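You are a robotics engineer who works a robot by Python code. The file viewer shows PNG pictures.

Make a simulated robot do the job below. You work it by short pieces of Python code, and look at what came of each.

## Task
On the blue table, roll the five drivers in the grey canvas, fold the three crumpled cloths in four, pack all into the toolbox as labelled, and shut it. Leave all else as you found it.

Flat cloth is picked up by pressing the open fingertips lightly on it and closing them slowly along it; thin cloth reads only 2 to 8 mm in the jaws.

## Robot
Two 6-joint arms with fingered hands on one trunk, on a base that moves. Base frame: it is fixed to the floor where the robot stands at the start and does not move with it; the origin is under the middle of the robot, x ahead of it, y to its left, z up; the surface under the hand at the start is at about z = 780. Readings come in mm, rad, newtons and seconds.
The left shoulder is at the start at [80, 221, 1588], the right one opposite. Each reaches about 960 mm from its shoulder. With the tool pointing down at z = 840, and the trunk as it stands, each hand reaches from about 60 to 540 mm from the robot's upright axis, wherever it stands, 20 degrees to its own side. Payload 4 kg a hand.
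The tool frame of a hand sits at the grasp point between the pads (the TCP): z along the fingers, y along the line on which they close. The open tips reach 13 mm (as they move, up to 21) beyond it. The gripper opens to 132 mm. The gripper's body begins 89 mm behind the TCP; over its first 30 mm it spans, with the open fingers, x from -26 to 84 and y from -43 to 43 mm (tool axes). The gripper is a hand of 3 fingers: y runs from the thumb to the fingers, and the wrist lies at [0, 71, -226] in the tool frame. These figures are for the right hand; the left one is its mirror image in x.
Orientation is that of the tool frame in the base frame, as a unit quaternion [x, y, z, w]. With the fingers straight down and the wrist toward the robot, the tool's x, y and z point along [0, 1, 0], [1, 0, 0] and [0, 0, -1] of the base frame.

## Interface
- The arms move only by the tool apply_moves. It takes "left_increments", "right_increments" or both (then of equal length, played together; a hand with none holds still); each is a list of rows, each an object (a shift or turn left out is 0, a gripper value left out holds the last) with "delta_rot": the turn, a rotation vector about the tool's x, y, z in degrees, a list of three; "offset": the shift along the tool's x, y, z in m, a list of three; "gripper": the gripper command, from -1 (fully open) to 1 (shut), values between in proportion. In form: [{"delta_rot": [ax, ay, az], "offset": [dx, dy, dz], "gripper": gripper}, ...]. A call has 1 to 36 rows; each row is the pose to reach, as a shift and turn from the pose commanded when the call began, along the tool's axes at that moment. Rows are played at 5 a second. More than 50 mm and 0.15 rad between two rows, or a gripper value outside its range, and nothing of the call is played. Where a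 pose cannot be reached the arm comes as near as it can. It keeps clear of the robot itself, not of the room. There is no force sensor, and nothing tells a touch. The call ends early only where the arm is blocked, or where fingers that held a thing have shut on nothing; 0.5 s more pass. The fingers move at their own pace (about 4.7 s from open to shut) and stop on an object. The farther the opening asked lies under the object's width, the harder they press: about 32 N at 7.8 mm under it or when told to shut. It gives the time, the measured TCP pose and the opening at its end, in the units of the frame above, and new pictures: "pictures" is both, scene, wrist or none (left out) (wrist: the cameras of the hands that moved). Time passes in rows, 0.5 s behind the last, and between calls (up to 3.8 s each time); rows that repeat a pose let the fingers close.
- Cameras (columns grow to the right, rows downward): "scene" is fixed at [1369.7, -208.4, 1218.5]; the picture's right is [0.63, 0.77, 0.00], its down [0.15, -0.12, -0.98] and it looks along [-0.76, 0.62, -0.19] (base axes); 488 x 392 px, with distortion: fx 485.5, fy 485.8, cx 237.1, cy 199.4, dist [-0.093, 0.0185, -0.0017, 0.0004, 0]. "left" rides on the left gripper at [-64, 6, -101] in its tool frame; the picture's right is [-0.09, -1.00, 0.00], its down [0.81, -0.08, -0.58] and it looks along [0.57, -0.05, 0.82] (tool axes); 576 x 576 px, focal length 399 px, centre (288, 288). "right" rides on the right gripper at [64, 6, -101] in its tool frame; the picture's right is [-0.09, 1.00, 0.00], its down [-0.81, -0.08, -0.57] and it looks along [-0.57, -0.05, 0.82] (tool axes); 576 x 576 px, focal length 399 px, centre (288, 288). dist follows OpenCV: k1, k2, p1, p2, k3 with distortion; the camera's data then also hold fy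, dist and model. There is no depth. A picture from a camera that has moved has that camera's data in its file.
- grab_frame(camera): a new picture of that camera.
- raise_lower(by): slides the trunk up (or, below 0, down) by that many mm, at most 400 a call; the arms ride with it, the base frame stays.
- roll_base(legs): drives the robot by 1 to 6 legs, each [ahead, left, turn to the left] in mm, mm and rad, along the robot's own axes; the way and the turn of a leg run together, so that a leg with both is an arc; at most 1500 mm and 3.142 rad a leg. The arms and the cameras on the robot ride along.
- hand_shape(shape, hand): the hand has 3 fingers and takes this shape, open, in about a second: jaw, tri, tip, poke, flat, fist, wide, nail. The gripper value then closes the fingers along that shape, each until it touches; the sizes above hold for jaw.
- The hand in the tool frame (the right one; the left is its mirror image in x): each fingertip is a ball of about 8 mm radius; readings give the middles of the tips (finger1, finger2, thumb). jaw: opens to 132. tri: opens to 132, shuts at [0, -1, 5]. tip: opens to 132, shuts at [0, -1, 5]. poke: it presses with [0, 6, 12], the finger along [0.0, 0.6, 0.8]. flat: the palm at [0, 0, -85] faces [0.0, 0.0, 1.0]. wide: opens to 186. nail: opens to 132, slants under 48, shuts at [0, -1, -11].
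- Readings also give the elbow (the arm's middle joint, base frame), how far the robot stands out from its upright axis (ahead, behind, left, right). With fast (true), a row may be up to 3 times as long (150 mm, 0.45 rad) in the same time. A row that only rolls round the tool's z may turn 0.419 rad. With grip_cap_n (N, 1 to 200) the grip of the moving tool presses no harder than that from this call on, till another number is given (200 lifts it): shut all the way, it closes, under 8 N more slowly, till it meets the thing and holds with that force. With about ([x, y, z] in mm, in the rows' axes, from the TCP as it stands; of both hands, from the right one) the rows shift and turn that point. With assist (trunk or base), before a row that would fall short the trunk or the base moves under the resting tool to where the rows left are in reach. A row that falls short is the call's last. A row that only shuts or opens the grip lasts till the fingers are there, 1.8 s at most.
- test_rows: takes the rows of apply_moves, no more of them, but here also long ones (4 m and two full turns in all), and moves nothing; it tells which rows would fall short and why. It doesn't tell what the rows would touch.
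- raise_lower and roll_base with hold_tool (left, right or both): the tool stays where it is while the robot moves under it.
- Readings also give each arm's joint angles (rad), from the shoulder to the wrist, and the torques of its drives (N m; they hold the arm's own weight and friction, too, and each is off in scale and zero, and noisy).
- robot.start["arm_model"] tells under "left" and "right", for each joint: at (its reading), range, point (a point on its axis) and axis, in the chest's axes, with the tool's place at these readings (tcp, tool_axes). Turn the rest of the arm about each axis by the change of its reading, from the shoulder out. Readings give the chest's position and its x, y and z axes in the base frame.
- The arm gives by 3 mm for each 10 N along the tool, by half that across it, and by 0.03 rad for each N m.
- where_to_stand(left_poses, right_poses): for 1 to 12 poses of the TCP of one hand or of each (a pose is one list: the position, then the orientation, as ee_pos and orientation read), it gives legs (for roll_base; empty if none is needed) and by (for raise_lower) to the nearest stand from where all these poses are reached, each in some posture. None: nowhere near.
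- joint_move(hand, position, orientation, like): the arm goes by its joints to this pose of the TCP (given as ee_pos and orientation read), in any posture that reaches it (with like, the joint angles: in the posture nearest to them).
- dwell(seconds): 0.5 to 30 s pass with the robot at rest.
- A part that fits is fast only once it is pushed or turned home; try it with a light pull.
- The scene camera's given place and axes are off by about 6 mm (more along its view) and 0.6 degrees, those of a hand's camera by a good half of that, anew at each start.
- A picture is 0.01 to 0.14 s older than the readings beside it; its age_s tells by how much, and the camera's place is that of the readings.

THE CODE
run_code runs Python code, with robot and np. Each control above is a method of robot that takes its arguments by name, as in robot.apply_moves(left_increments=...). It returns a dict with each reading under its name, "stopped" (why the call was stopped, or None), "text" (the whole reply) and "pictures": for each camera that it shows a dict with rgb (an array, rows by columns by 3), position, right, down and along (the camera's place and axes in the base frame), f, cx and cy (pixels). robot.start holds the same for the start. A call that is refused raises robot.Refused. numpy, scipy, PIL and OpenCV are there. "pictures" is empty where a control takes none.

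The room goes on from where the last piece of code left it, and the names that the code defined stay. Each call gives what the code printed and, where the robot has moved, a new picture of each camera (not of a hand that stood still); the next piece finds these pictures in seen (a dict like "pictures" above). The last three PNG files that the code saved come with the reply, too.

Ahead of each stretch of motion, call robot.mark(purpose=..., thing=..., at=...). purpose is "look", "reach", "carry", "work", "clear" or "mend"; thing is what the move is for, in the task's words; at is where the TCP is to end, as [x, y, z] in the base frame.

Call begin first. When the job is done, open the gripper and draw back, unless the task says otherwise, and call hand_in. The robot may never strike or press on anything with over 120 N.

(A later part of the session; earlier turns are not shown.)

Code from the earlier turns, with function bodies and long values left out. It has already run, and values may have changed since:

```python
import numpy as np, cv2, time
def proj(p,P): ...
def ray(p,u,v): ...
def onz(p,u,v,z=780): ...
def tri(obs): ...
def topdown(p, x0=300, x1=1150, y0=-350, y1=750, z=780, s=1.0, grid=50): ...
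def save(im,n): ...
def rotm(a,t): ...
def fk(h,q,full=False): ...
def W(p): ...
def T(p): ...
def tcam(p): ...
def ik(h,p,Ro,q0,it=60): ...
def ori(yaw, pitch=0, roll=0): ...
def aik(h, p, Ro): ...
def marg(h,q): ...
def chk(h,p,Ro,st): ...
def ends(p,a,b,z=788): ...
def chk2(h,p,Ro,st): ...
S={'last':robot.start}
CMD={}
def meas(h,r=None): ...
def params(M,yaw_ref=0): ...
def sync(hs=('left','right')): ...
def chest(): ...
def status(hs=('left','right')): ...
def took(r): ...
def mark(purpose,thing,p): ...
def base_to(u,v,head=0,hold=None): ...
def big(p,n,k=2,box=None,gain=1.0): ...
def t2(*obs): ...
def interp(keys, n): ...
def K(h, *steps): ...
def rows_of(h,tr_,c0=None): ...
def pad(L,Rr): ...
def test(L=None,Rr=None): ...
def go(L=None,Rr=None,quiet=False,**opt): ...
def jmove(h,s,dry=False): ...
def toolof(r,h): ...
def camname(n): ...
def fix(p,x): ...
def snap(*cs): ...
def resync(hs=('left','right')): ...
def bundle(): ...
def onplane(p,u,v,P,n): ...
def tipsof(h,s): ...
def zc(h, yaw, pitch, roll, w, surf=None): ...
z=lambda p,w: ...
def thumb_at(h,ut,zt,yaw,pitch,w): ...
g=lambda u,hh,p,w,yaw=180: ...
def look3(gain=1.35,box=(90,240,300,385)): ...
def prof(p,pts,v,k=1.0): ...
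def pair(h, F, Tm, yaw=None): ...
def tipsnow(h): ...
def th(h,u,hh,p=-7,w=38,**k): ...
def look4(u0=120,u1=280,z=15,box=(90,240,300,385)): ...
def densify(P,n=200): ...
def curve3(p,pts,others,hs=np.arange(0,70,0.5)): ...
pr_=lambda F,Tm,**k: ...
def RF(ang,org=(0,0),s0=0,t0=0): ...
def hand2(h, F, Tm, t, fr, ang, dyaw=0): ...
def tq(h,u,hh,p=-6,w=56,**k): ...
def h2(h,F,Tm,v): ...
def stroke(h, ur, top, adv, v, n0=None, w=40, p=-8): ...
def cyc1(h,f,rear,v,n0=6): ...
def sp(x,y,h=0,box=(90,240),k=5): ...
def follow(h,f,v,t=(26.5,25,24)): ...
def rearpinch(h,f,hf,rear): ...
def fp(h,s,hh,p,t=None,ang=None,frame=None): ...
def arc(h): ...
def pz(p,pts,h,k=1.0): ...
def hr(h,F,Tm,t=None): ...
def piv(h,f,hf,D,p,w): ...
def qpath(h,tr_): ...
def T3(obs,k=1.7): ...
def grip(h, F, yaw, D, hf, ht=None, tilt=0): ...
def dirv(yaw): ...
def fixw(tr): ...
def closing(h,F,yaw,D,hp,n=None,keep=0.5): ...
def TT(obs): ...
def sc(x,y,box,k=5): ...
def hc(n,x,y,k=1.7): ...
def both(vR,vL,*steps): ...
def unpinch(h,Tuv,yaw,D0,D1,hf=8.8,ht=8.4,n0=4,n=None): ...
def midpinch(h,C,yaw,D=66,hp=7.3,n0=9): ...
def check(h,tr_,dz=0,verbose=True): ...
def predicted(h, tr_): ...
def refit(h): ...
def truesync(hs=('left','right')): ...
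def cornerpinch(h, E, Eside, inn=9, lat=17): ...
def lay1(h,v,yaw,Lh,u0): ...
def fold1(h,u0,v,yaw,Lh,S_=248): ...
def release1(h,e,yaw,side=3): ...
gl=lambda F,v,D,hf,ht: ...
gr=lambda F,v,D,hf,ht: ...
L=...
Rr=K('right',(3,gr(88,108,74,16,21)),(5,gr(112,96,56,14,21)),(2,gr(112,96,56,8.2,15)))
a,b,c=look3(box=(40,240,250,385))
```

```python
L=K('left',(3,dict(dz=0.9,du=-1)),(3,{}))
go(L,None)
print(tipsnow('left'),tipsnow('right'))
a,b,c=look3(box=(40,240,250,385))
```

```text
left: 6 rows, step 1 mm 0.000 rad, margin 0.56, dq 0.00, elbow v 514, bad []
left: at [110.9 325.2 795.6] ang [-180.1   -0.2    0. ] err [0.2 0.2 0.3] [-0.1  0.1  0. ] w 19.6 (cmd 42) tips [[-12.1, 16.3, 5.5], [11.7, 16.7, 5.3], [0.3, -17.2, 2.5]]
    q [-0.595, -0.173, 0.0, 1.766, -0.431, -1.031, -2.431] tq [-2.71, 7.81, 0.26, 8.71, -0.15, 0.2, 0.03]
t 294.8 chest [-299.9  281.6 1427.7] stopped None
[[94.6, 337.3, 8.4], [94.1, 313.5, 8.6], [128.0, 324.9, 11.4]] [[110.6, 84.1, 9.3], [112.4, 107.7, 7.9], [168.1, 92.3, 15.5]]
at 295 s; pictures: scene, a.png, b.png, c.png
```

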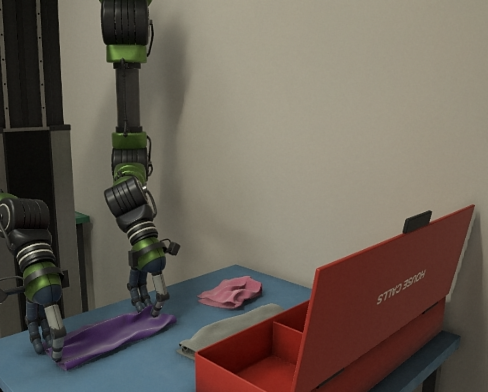

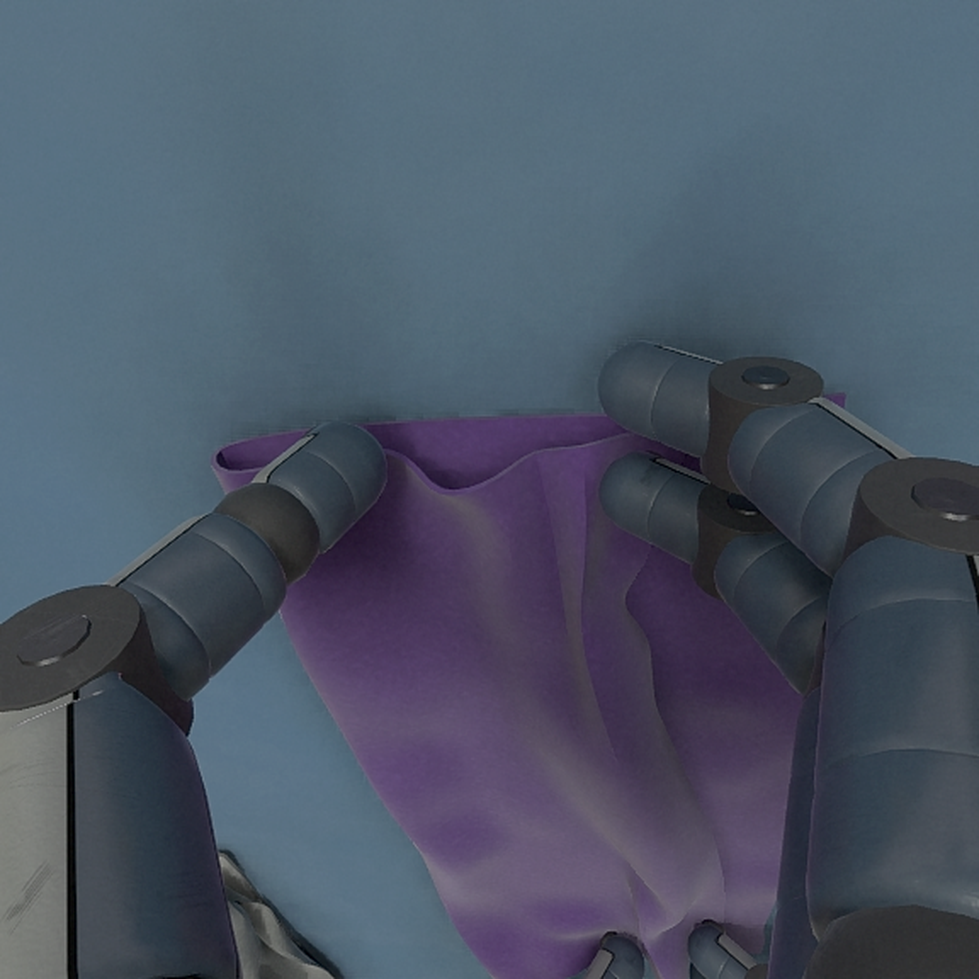

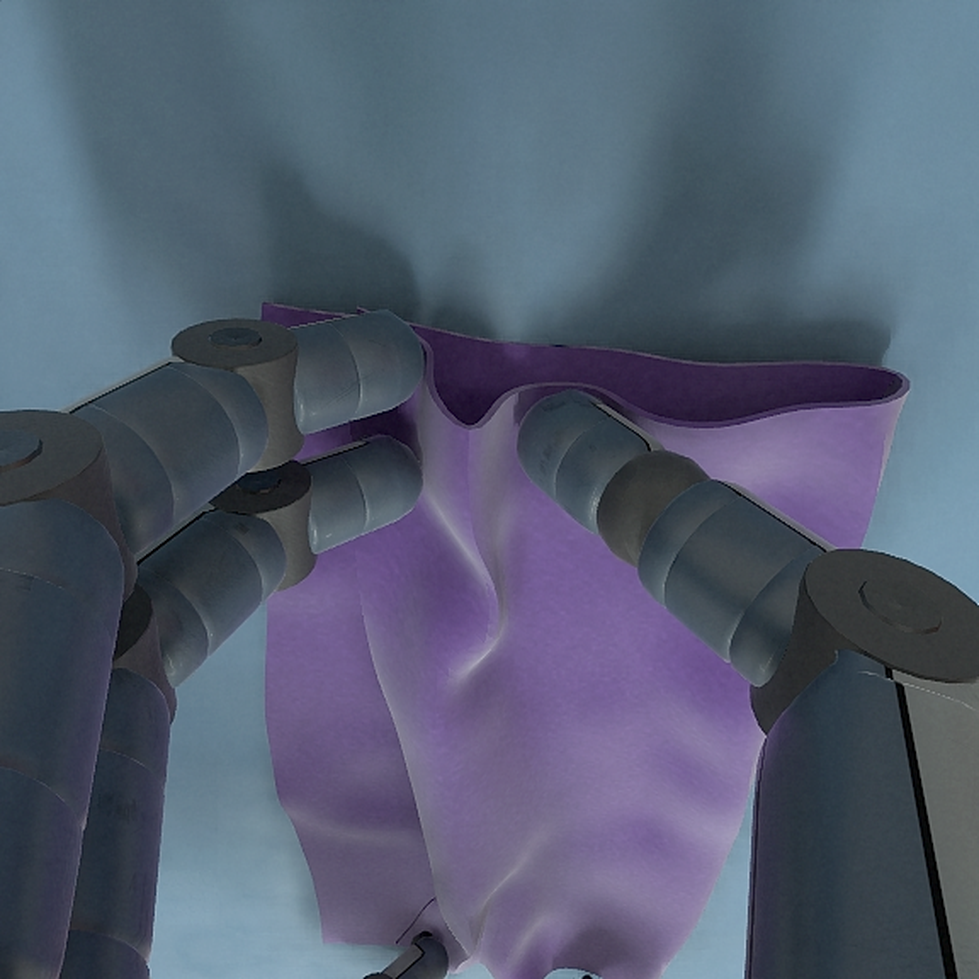

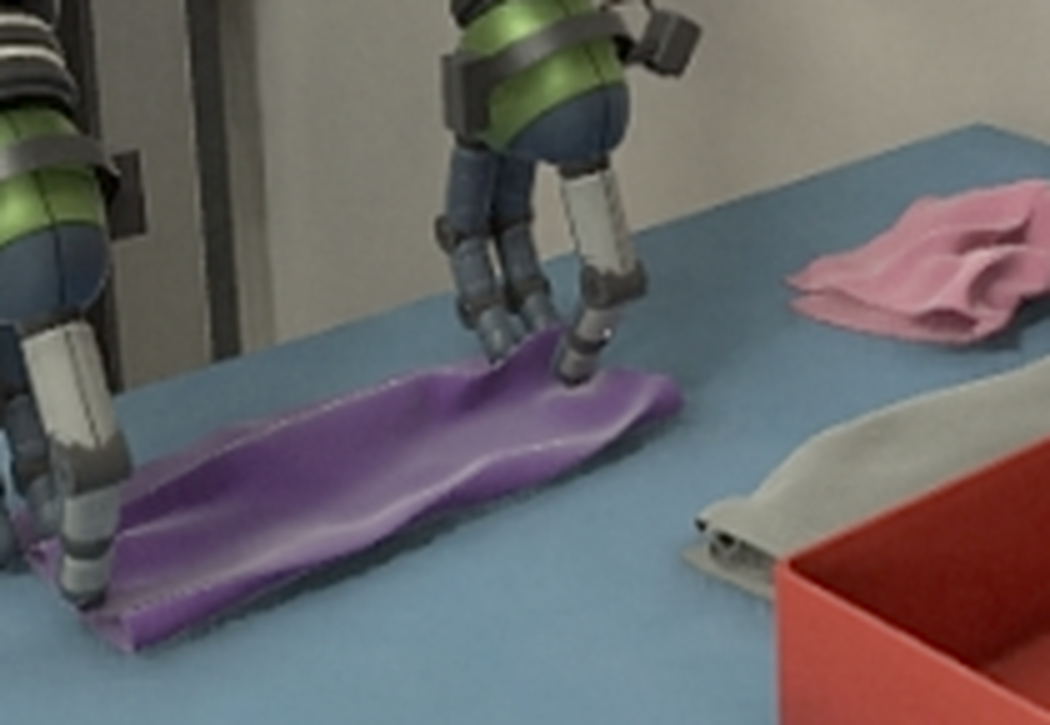

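```python
print(CMD['left'])
L=K('left',(1,dict(w=47)),(5,{}))
go(L,None)
print(tipsnow('left'),tipsnow('right'))
print(S['last']['text'][:1500])
a,b,c=look3(box=(40,240,250,385))
```

```text
[ 110.6  325.   795.3 -180.    -0.3    0.    41.8]
left: 6 rows, step 0 mm 0.000 rad, margin 0.56, dq 0.00, elbow v 514, bad []
left: at [110.8 325.2 795.4] ang [-180.1   -0.2    0. ] err [0.1 0.2 0.1] [-0.1  0.1  0. ] w 21.2 (cmd 47) tips [[-11.7, 17.0, 4.3], [11.3, 16.0, 4.5], [0.3, -17.2, 2.5]]
    q [-0.595, -0.173, 0.0, 1.766, -0.429, -1.031, -2.431] tq [-2.64, 7.62, 0.09, 8.89, -0.26, 0.13, 0.04]
t 297.2 chest [-299.9  281.6 1427.8] stopped None
[[93.8, 337.0, 9.4], [94.7, 313.9, 9.2], [127.9, 324.9, 11.2]] [[110.6, 84.1, 9.4], [112.4, 107.7, 8.0], [168.1, 92.3, 15.6]]
t: 297.2
left_ee_pos: [513.8, 242.6, 795.4]
left_orientation: [0.744, -0.668, -0.001, 0.001]
left_gripper_width: 21.2
left_shape: jaw
left_fingertips: [[-11.7, 17.0, 4.3], [11.3, 16.0, 4.5], [0.3, -17.2, 2.5]]
left_joint angles: [-0.595, -0.173, 0.0, 1.766, -0.429, -1.031, -2.431]
left_joint torques: [-2.64, 7.62, 0.09, 8.89, -0.26, 0.13, 0.04]
left_elbow: [140.0, 395.0, 1052.0]
right_ee_pos: [566.9, 16.4, 798.7]
right_orientation: [0.72, -0.692, 0.035, -0.036]
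right_gripper_width: 40.0
right_shape: jaw
right_fingertips: [[12.4, 27.9, 4.8], [-11.3, 27.9, 6.2], [0.2, -29.2, 4.4]]
right_joint angles: [-0.15, -0.295, 0.0, 1.855, -0.222, -0.785, -2.829]
right_joint torques: [0.34, 1.89, -0.45, 5.38, 0.02, 0.11, -0.1]
right_elbow: [143.0, -75.0, 1058.0]
left joints allow a turn about the tool's z of: [0.349, -1.571]
trunk travel left (down, up): [-680.0, 160.0]
robot x, y, heading: [110.3, 153.2, 0.107]
stands out: [500.0, 290.0, 320.0, 300.0]
chest position: [110.4, 154.2, 1427.8]
chest axes: [[0.994, 0.1096, -0.0008], [-0.1096, 0.994, 0.0001], [0.0008, -0.0001, 1.0]]
at 297 s; pictures: scene, a.png, b.png, c.png
```

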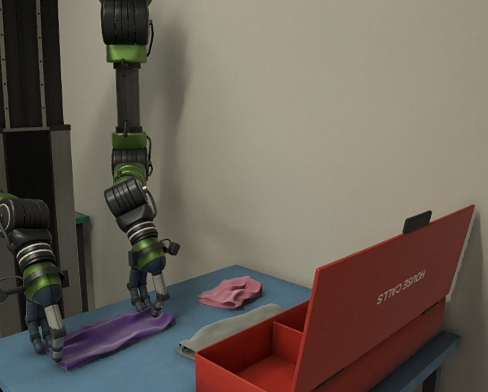

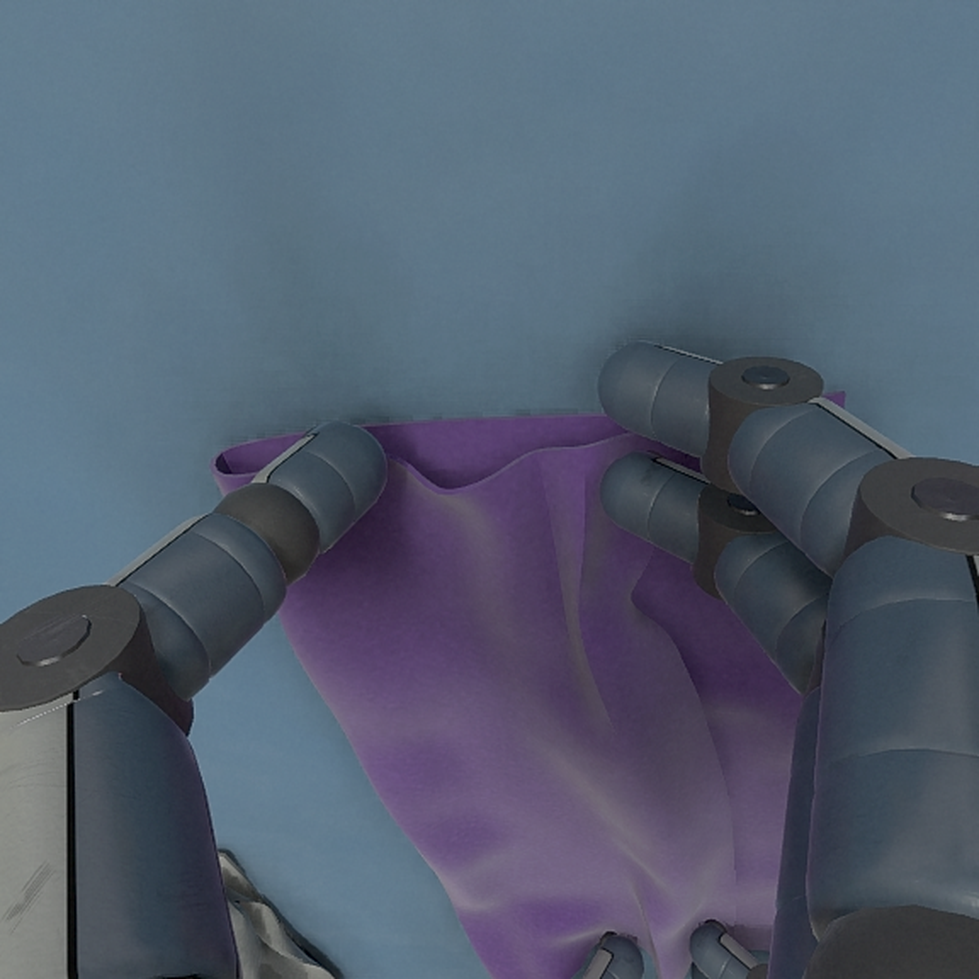

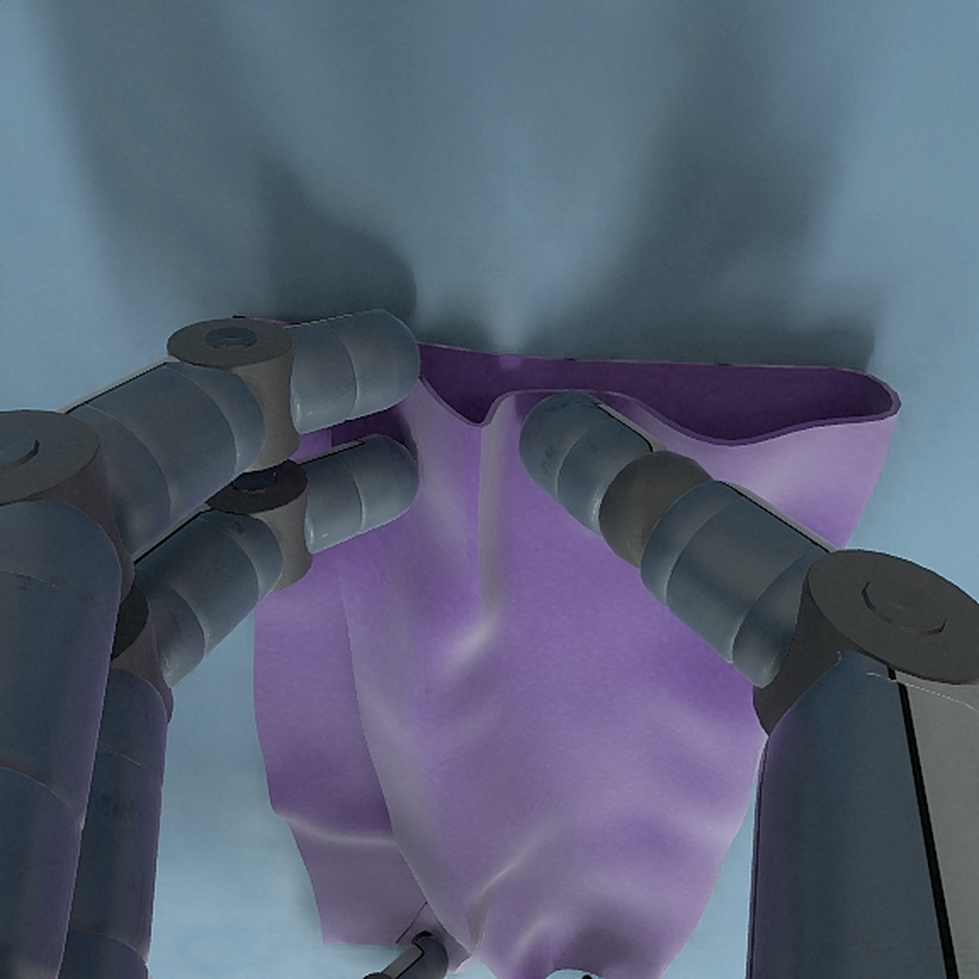

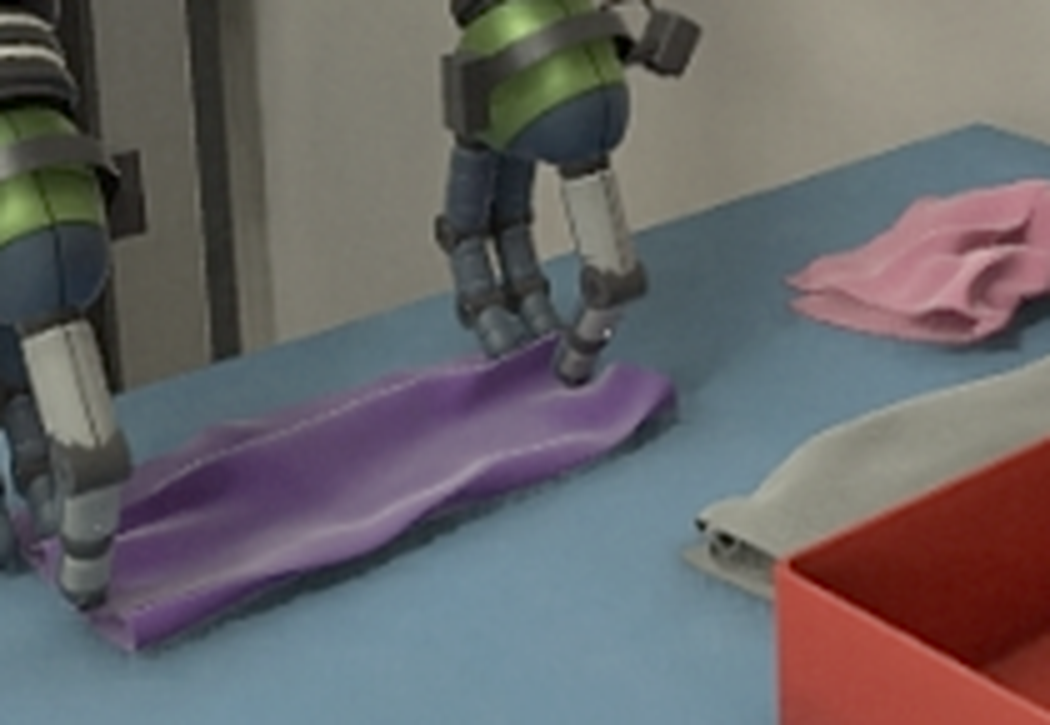

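```python
L=K('left',(1,dict(w=54,du=1)),(3,dict(w=66,du=9)),(4,{}))
print(rows_of('left',L)[:2])
go(L,None)
print(tipsnow('left'),tipsnow('right'))
a,b,c=look3(box=(40,240,250,385))
```

```text
[{'offset': [1.2246304298400505e-19, -0.0009999866334462198, -5.170389627085579e-06], 'delta_rot': [0.0, 0.0, 0.0], 'gripper': 0.18181818181818177}, {'offset': [4.835720158855593e-19, -0.003948665167967131, -2.041641032233797e-05], 'delta_rot': [0.0, 0.0, 0.0], 'gripper': 0.12121212121212122}]
left: 8 rows, step 4 mm 0.000 rad, margin 0.54, dq 0.01, elbow v 514, bad []
left: at [120.4 325.1 795.5] ang [-180.1   -0.2    0. ] err [-0.2  0.1  0.2] [-0.1  0.1  0. ] w 66.1 (cmd 66) tips [[-11.6, 41.4, 5.2], [11.5, 40.4, 5.5], [0.4, -43.1, 3.8]]
    q [-0.579, -0.152, 0.0, 1.747, -0.421, -1.026, -2.449] tq [-2.46, 9.26, 0.15, 9.26, -0.32, 0.29, 0.05]
t 299.8 chest [-299.8  281.6 1427.7] stopped None
[[79.0, 336.8, 8.7], [80.0, 313.6, 8.4], [163.5, 324.5, 9.9]] [[110.4, 84.1, 9.1], [112.2, 107.7, 7.7], [167.9, 92.3, 15.3]]
at 300 s; pictures: scene, left, a.png, b.png, c.png
```

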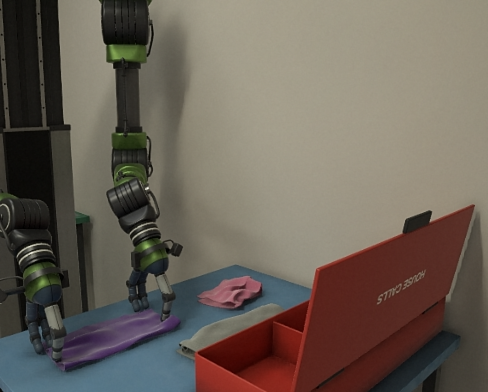

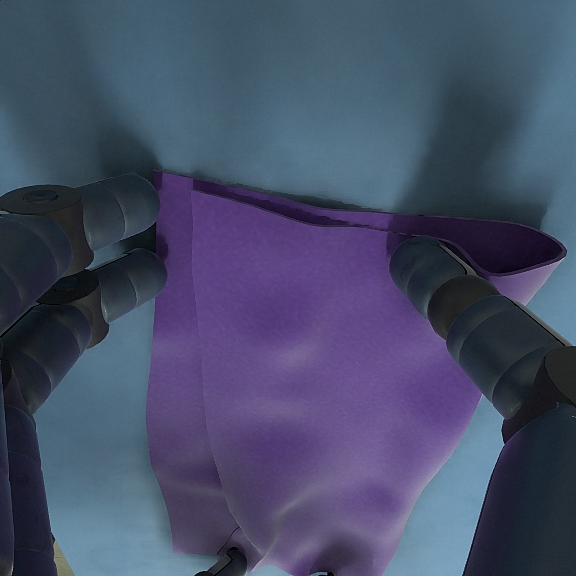

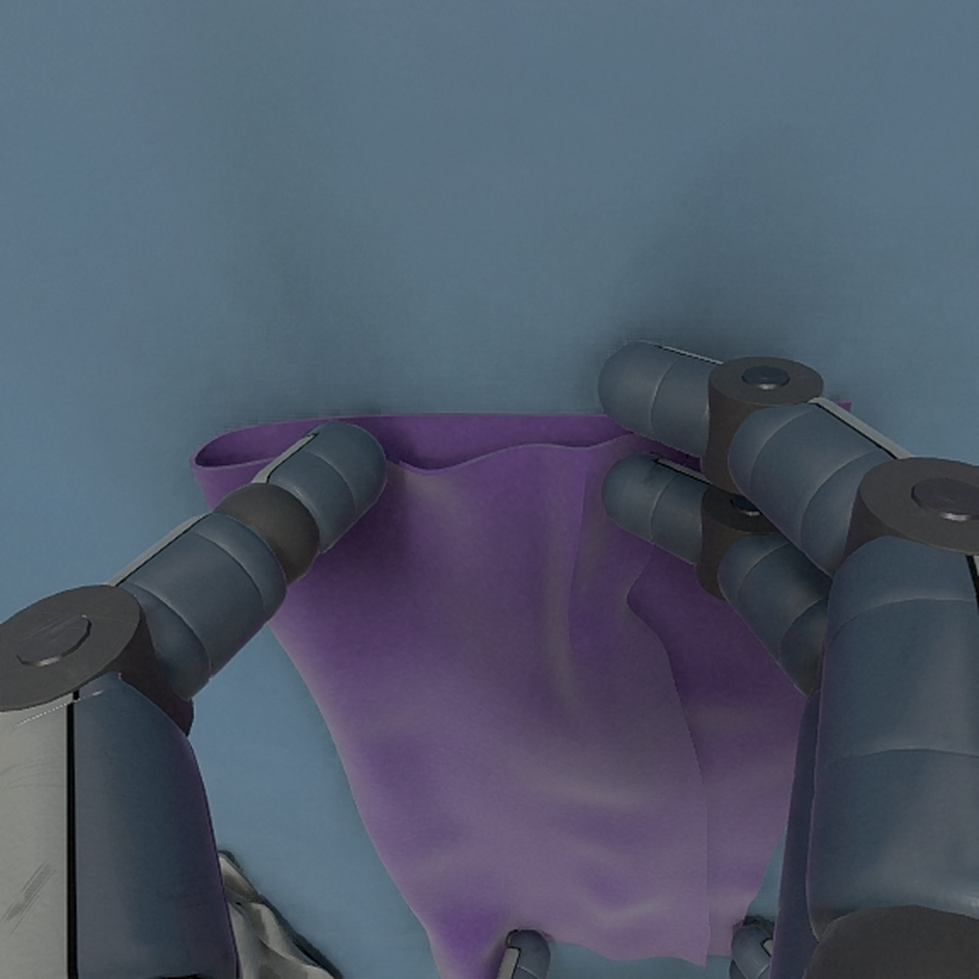

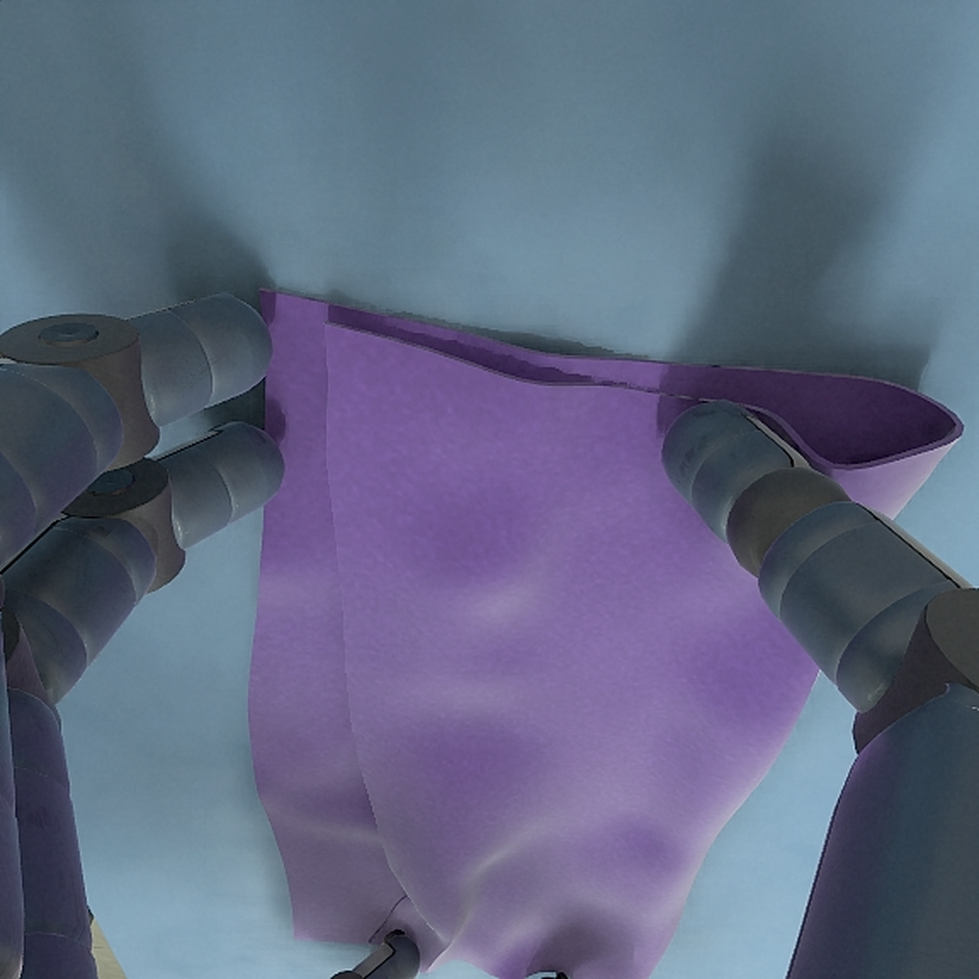

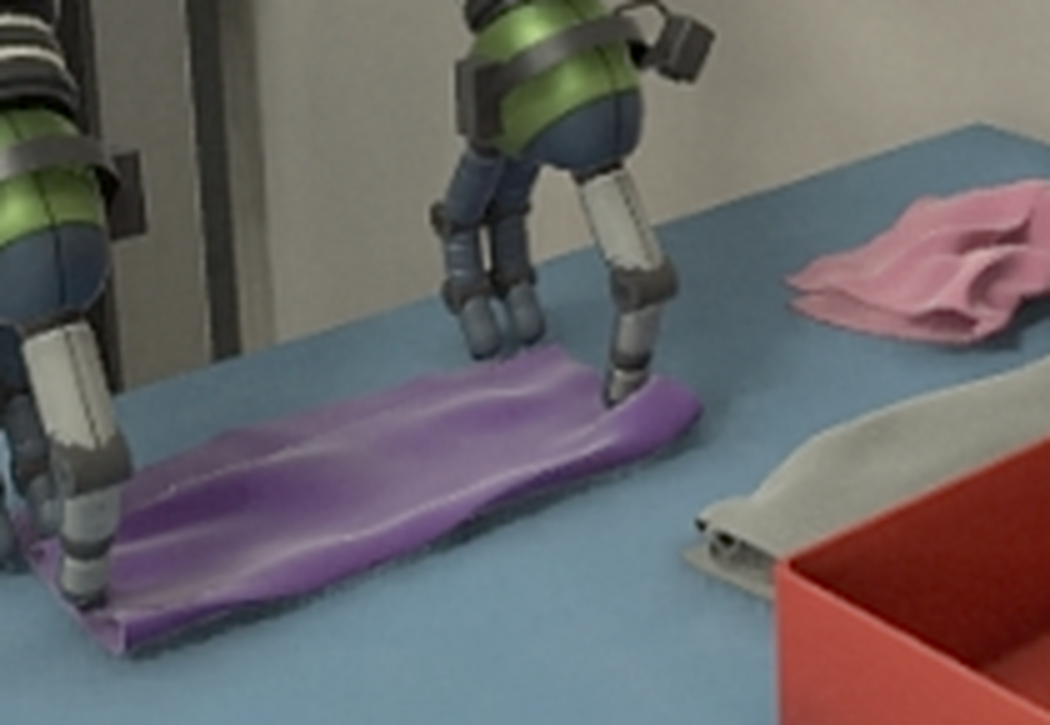

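```python
print('right: lower corner',pz(a,[(851,403),(600,414),(400,415),(810,700),(750,900),(730,953)],1,1.7))
print('right: top edge',pz(a,[(640,433),(655,548),(627,600),(660,640),(700,770),(707,965)],3,1.7))
print('right: fold',pz(a,[(190,462),(275,630),(335,745),(420,920),(440,975)],6,1.7))
print('left: lower',pz(b,[(260,290),(550,354),(880,380),(248,700),(260,795),(294,938)],1,1.7))
print('left: top edge',pz(b,[(326,324),(530,383),(340,600),(365,790),(410,900),(368,943)],3,1.7))
print('left: fold',pz(b,[(963,428),(820,670),(770,770),(715,840),(650,975)],8,1.7))
```

```text
right: lower corner [[73.0, 96.0], [119.0, 94.0], [159.0, 89.0], [72.0, 183.0], [82.0, 293.0], [87.0, 336.0]]
right: top edge [[112.0, 97.0], [110.0, 127.0], [117.0, 142.0], [110.0, 156.0], [100.0, 211.0], [96.0, 343.0]]
right: fold [[205.0, 93.0], [204.0, 144.0], [203.0, 192.0], [203.0, 304.0], [206.0, 356.0]]
left: lower [[83.0, 344.0], [133.0, 337.0], [192.0, 338.0], [70.0, 237.0], [68.0, 194.0], [72.0, 101.0]]
left: top edge [[94.0, 340.0], [130.0, 332.0], [95.0, 277.0], [99.0, 203.0], [113.0, 139.0], [99.0, 104.0]]
left: fold [[205.0, 333.0], [204.0, 270.0], [205.0, 231.0], [201.0, 196.0], [203.0, 101.0]]
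at 300 s; pictures: none, as the robot has not moved
```

```python
Cm=np.array([141,214.]);yw=90
st=midpinch('right',Cm,yw,66,7.3,13)
Rr=K('right',(2,dict(dz=16,w=46)),(13,st[0][1]))
L=K('left',(2,dict(dz=18)),(11,dict(p=[170,470,905],yaw=-170,pitch=0,w=50)))
print(check('left',L),check('right',Rr))
print(test(L,Rr))
```

```text
left: 13 rows, step 22 mm 0.023 rad, margin 0.17, dq 0.06, elbow v 511, bad []
right: 15 rows, step 13 mm 0.165 rad, margin 0.06, dq 0.19, elbow v 103, bad []
True False
left: 15 rows, step 22 mm 0.023 rad, margin 0.17, dq 0.06, elbow v 511, bad []
right: 15 rows, step 13 mm 0.165 rad, margin 0.06, dq 0.19, elbow v 103, bad []
every row is in reach
left fingertips at the last pose, as now bent (base frame): [[514.0, 393.0, 900.0], [521.0, 370.0, 900.0], [598.0, 405.0, 901.0]]
right fingertips at the last pose, as now bent (base frame): [[541.0, 162.0, 811.0], [565.0, 165.0, 811.0], [559.0, 107.0, 811.0]]
None
at 300 s; pictures: scene
```

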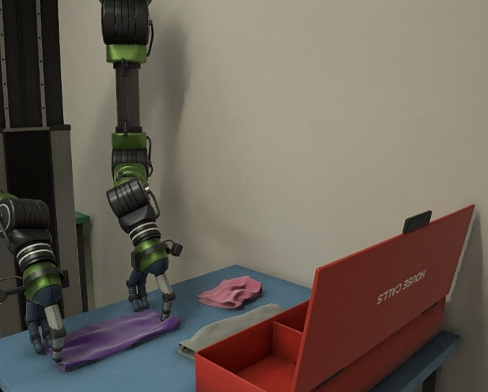

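```python
Cm=np.array([141,212.]);yw=90
st=midpinch('right',Cm,yw,66,7.3,13)
Rr=K('right',(2,dict(dz=16,w=46)),(15,st[0][1]))
mark('reach','purple cloth',Rr[-1])
go(L,Rr)
a,b,c=look3(box=(40,240,250,385))
```

```text
left: 17 rows, step 22 mm 0.023 rad, margin 0.17, dq 0.06, elbow v 511, bad []
right: 17 rows, step 11 mm 0.143 rad, margin 0.06, dq 0.16, elbow v 103, bad []
left: at [170.  470.5 904.6] ang [-169.8    0.2   -0.2] err [-0.   0.5 -0.4] [ 0.2  0.2 -0.2] w 50.8 (cmd 50) tips [[-12.1, 33.6, 4.8], [12.3, 33.0, 5.9], [-0.5, -33.7, 3.6]]
    q [-0.138, -0.134, 0.0, 2.049, -0.211, -1.244, -2.827] tq [-2.45, 10.24, 0.15, 9.78, -0.2, 0.46, 0.06]
right: at [140.8 212.6 816.2] ang [89.9 -0.2  0.7] err [-0.2  0.3  0.1] [-0.1 -0.2 -0.2] w 49.3 (cmd 50) tips [[11.6, 32.7, 4.9], [-11.5, 33.6, 5.5], [-0.9, -33.3, 4.3]]
    q [-0.546, 0.11, 0.0, 1.525, -0.623, -1.96, -1.171] tq [0.33, 8.24, -0.7, 6.04, -0.3, -0.32, -0.14]
t 303.9 chest [-298.8  282.3 1427.7] stopped None
at 304 s; pictures: scene, right, left, a.png, b.png, c.png
```

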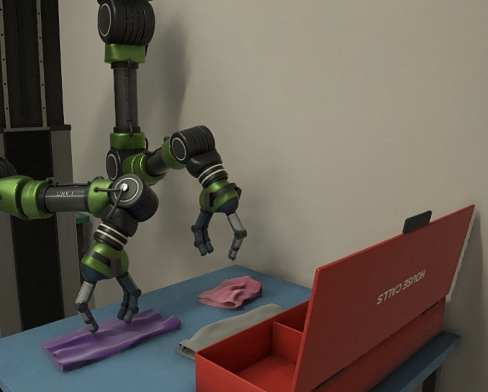

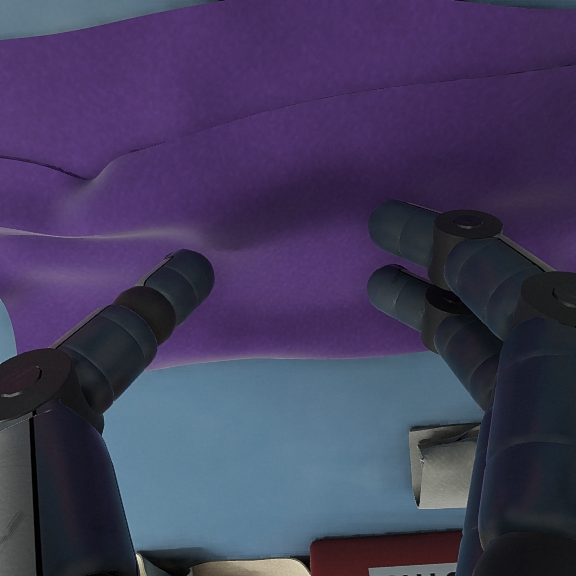

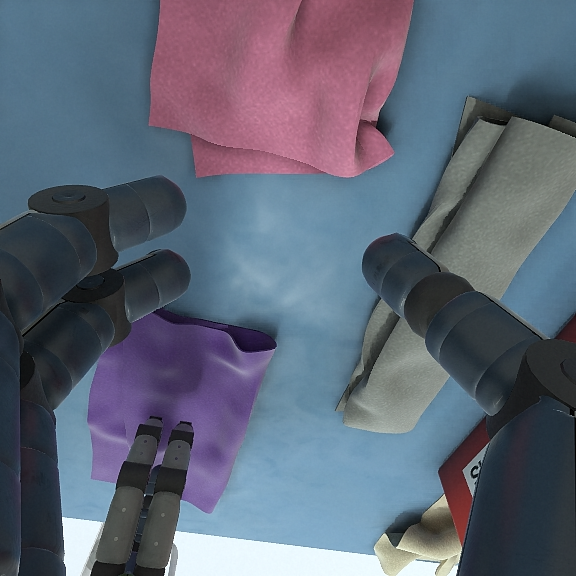

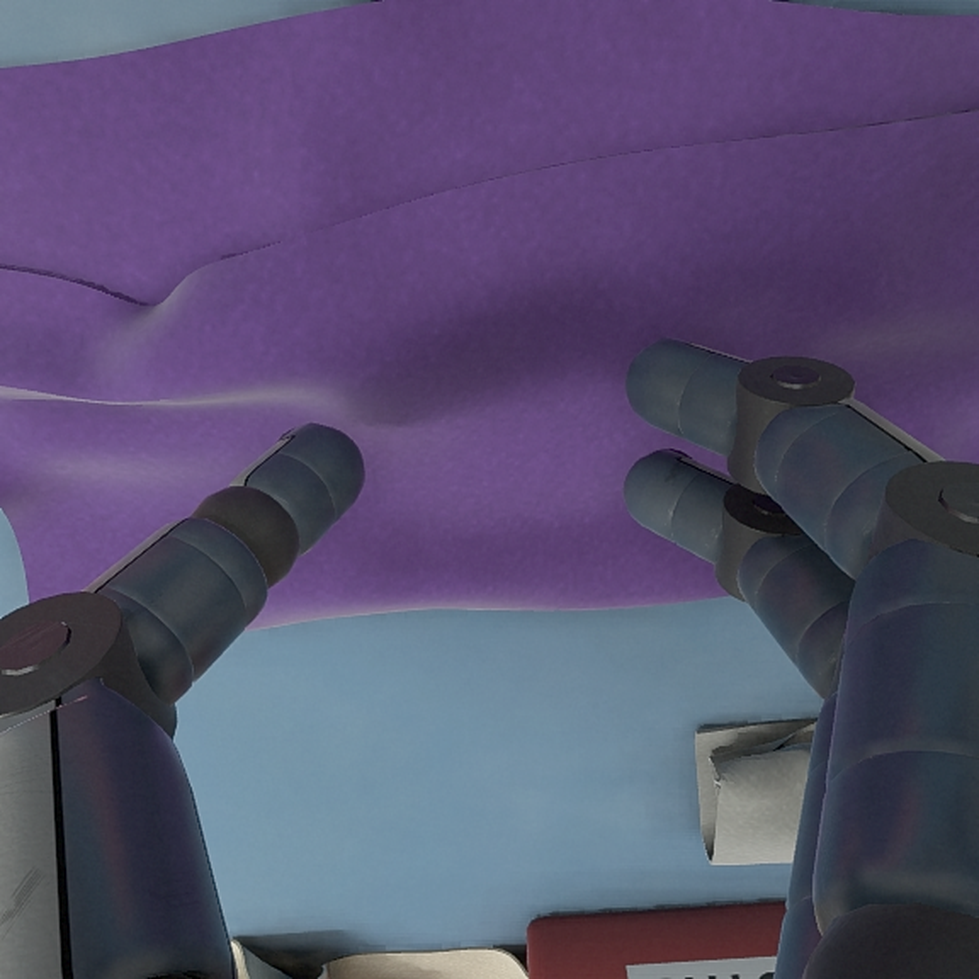

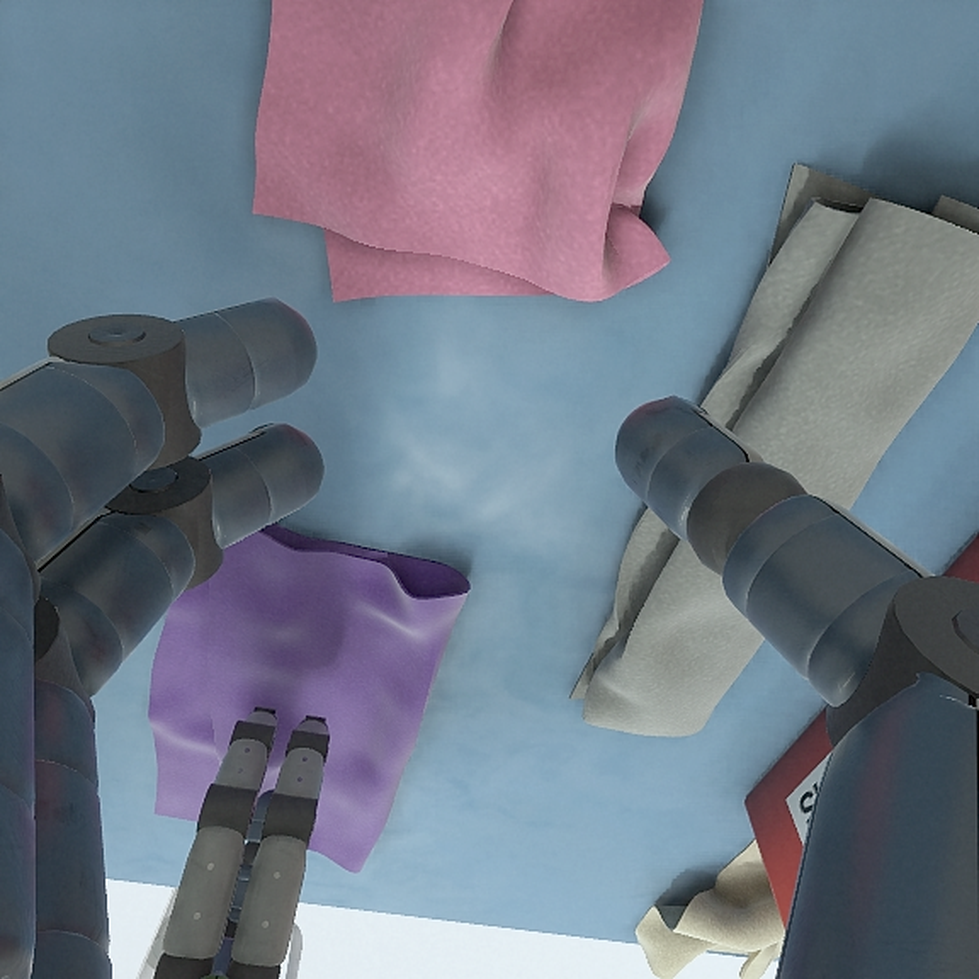

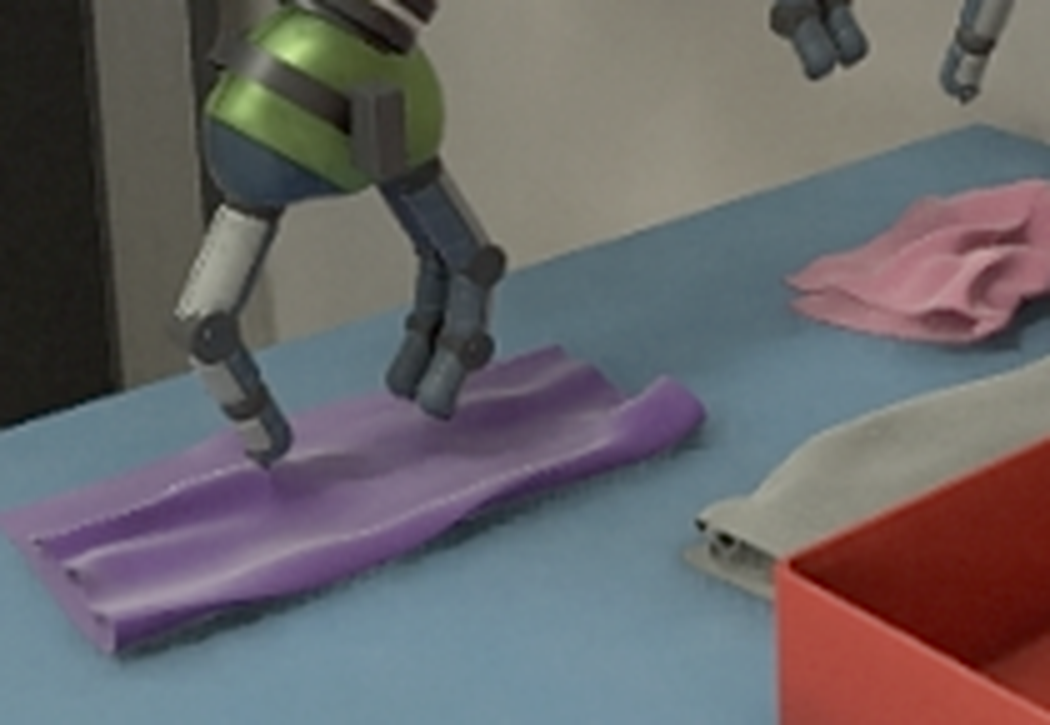

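```python
Rr=fixw(K('right',*st[1:]))
mark('work','purple cloth',Rr[-1])
go(None,Rr,grip_cap_n=25)
print(tipsnow('right'))
a,b,c=look3(box=(40,240,250,385))
```

```text
right: 16 rows, step 10 mm 0.004 rad, margin 0.08, dq 0.03, elbow v 103, bad []
right: at [140.6 213.1 794.4] ang [89.8 -0.1  2.5] err [-0.4  0.9  1.1] [-0.2 -0.1  0. ] w 11.1 (cmd 0) tips [[11.4, 9.0, 2.3], [-12.1, 9.8, 4.0], [-0.6, -7.1, -0.1]]
    q [-0.532, 0.103, 0.0, 1.475, -0.585, -1.894, -1.136] tq [0.77, 6.7, -0.94, 5.88, 0.03, -0.24, -0.01]
t 307.9 chest [-299.   282.4 1427.7] stopped None
[[129.3, 222.2, 10.8], [152.8, 223.0, 9.1], [141.2, 206.0, 12.5]]
at 308 s; pictures: scene, right, a.png, b.png, c.png
```

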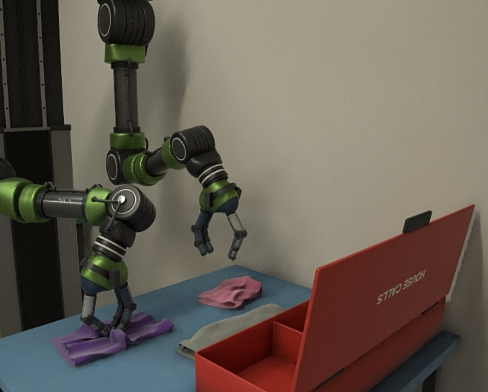

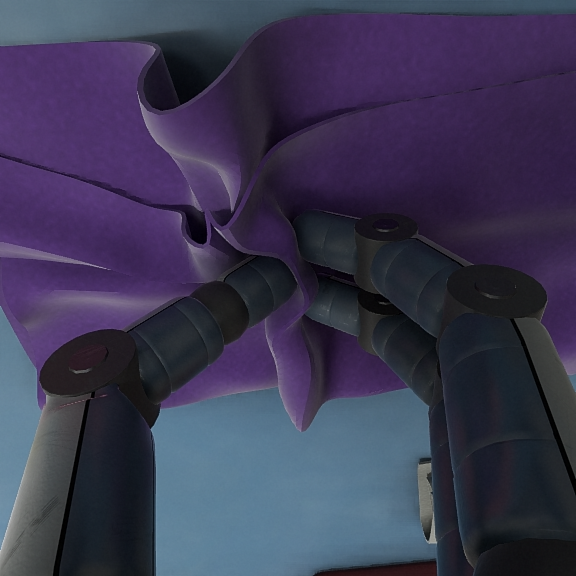

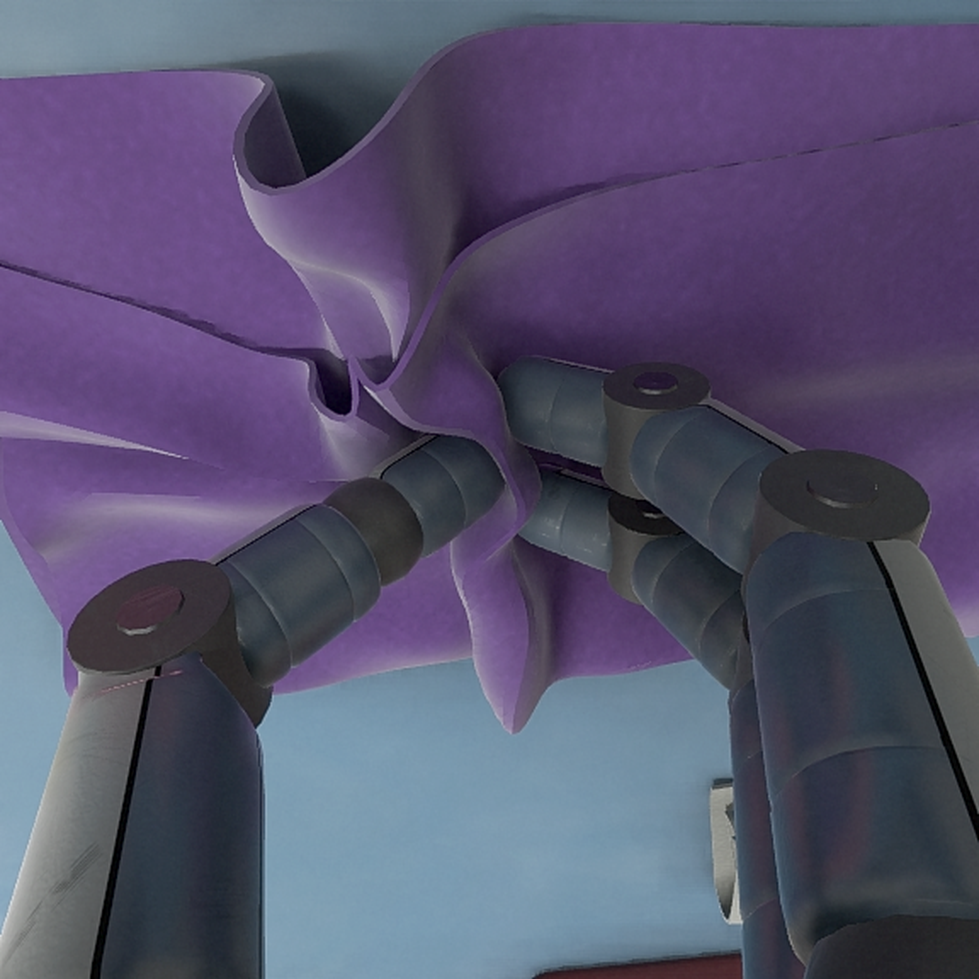

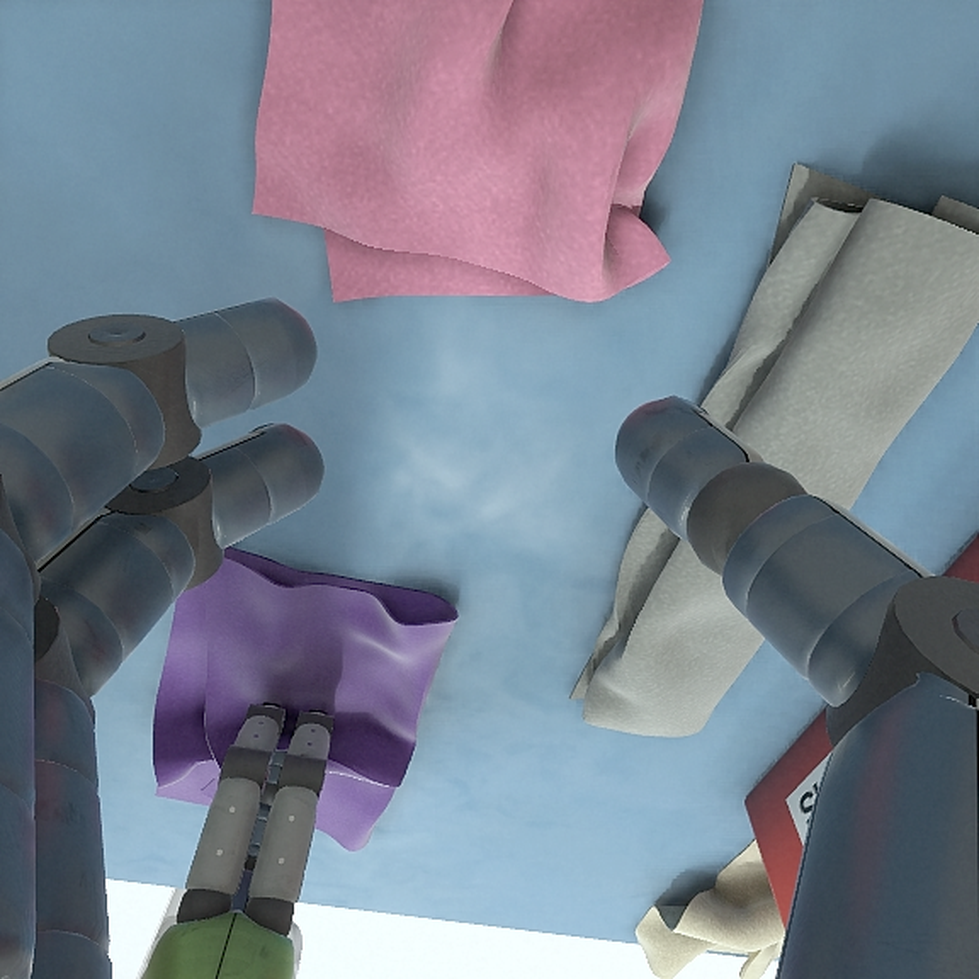

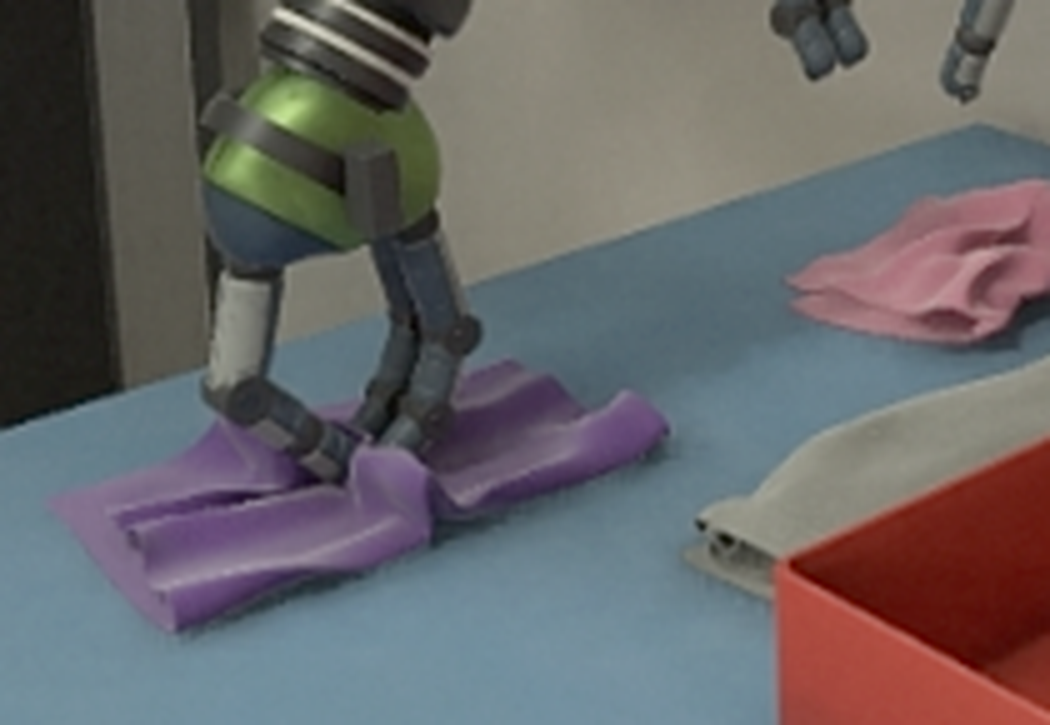

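```python
cp,cR=chest()
def mg(h,s):
    s=np.array(s,float);q=aik(h,(s[:3]-cp)@cR,cR.T@ori(*s[3:6]))
    return None if q is None else marg(h,q).round(2)
for u in (141,200,260,330):
    for z in (830,870,910):
        for y in range(90,180,5):
            m=mg('right',[u,205,z,y,0,0])
            if m is not None and m.min()>0.03: break
        for r in range(0,60,3):
            m2=mg('right',[u,205,z,90,0,r])
            if m2 is not None and m2.min()>0.03: break
        print(u,z,'yaw',y,'roll',r)
print(mg('right',[340,198,900,178,0,0]),mg('right',[205,198,800,178,50,0]),mg('right',[205,198,800,174,50,0]))
```

```text
141 830 yaw 95 roll 3
141 870 yaw 105 roll 18
141 910 yaw 110 roll 33
200 830 yaw 90 roll 0
200 870 yaw 95 roll 6
200 910 yaw 105 roll 24
260 830 yaw 90 roll 0
260 870 yaw 90 roll 0
260 910 yaw 95 roll 9
330 830 yaw 90 roll 0
330 870 yaw 90 roll 0
330 910 yaw 90 roll 0
[1.6 1.5 1.1 2.6 0.9 0.2] [1.3 0.9 1.1 0.8 1.3 2.1] [1.3 0.9 1.1 0.9 1.2 2.1]
at 308 s; pictures: none, as the robot has not moved
```

```python
Rr=K('right',(3,dict(p=[146,211,835],yaw=93,roll=3)),(4,dict(p=[175,207,895],yaw=102,roll=11)),(4,dict(p=[240,200,912],yaw=122,roll=4)),(9,dict(p=[335,194,908],yaw=178,roll=0)))
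print(check('right',Rr))
mark('work','purple cloth',Rr[-1])
go(None,Rr)
a,b,c=look3(box=(60,220,270,365))
```

```text
right: 20 rows, step 19 mm 0.135 rad, margin 0.05, dq 0.13, elbow v 111, bad []
True
right: 20 rows, step 19 mm 0.135 rad, margin 0.05, dq 0.13, elbow v 111, bad []
right: at [335.2 194.2 907.5] ang [178.2  -0.2  -0.1] err [ 0.2  0.2 -0.5] [ 0.2 -0.2 -0.1] w 10.2 (cmd 0) tips [[11.6, 8.6, 3.9], [-12.3, 8.6, 3.9], [-0.6, -7.1, -0.1]]
    q [-0.274, 0.342, 0.0, 1.477, -0.215, -1.154, -2.817] tq [-1.45, 11.79, -0.7, 6.69, -0.11, 0.32, 0.0]
t 312.6 chest [-298.   282.3 1427.7] stopped None
at 313 s; pictures: scene, right, a.png, b.png, c.png
```

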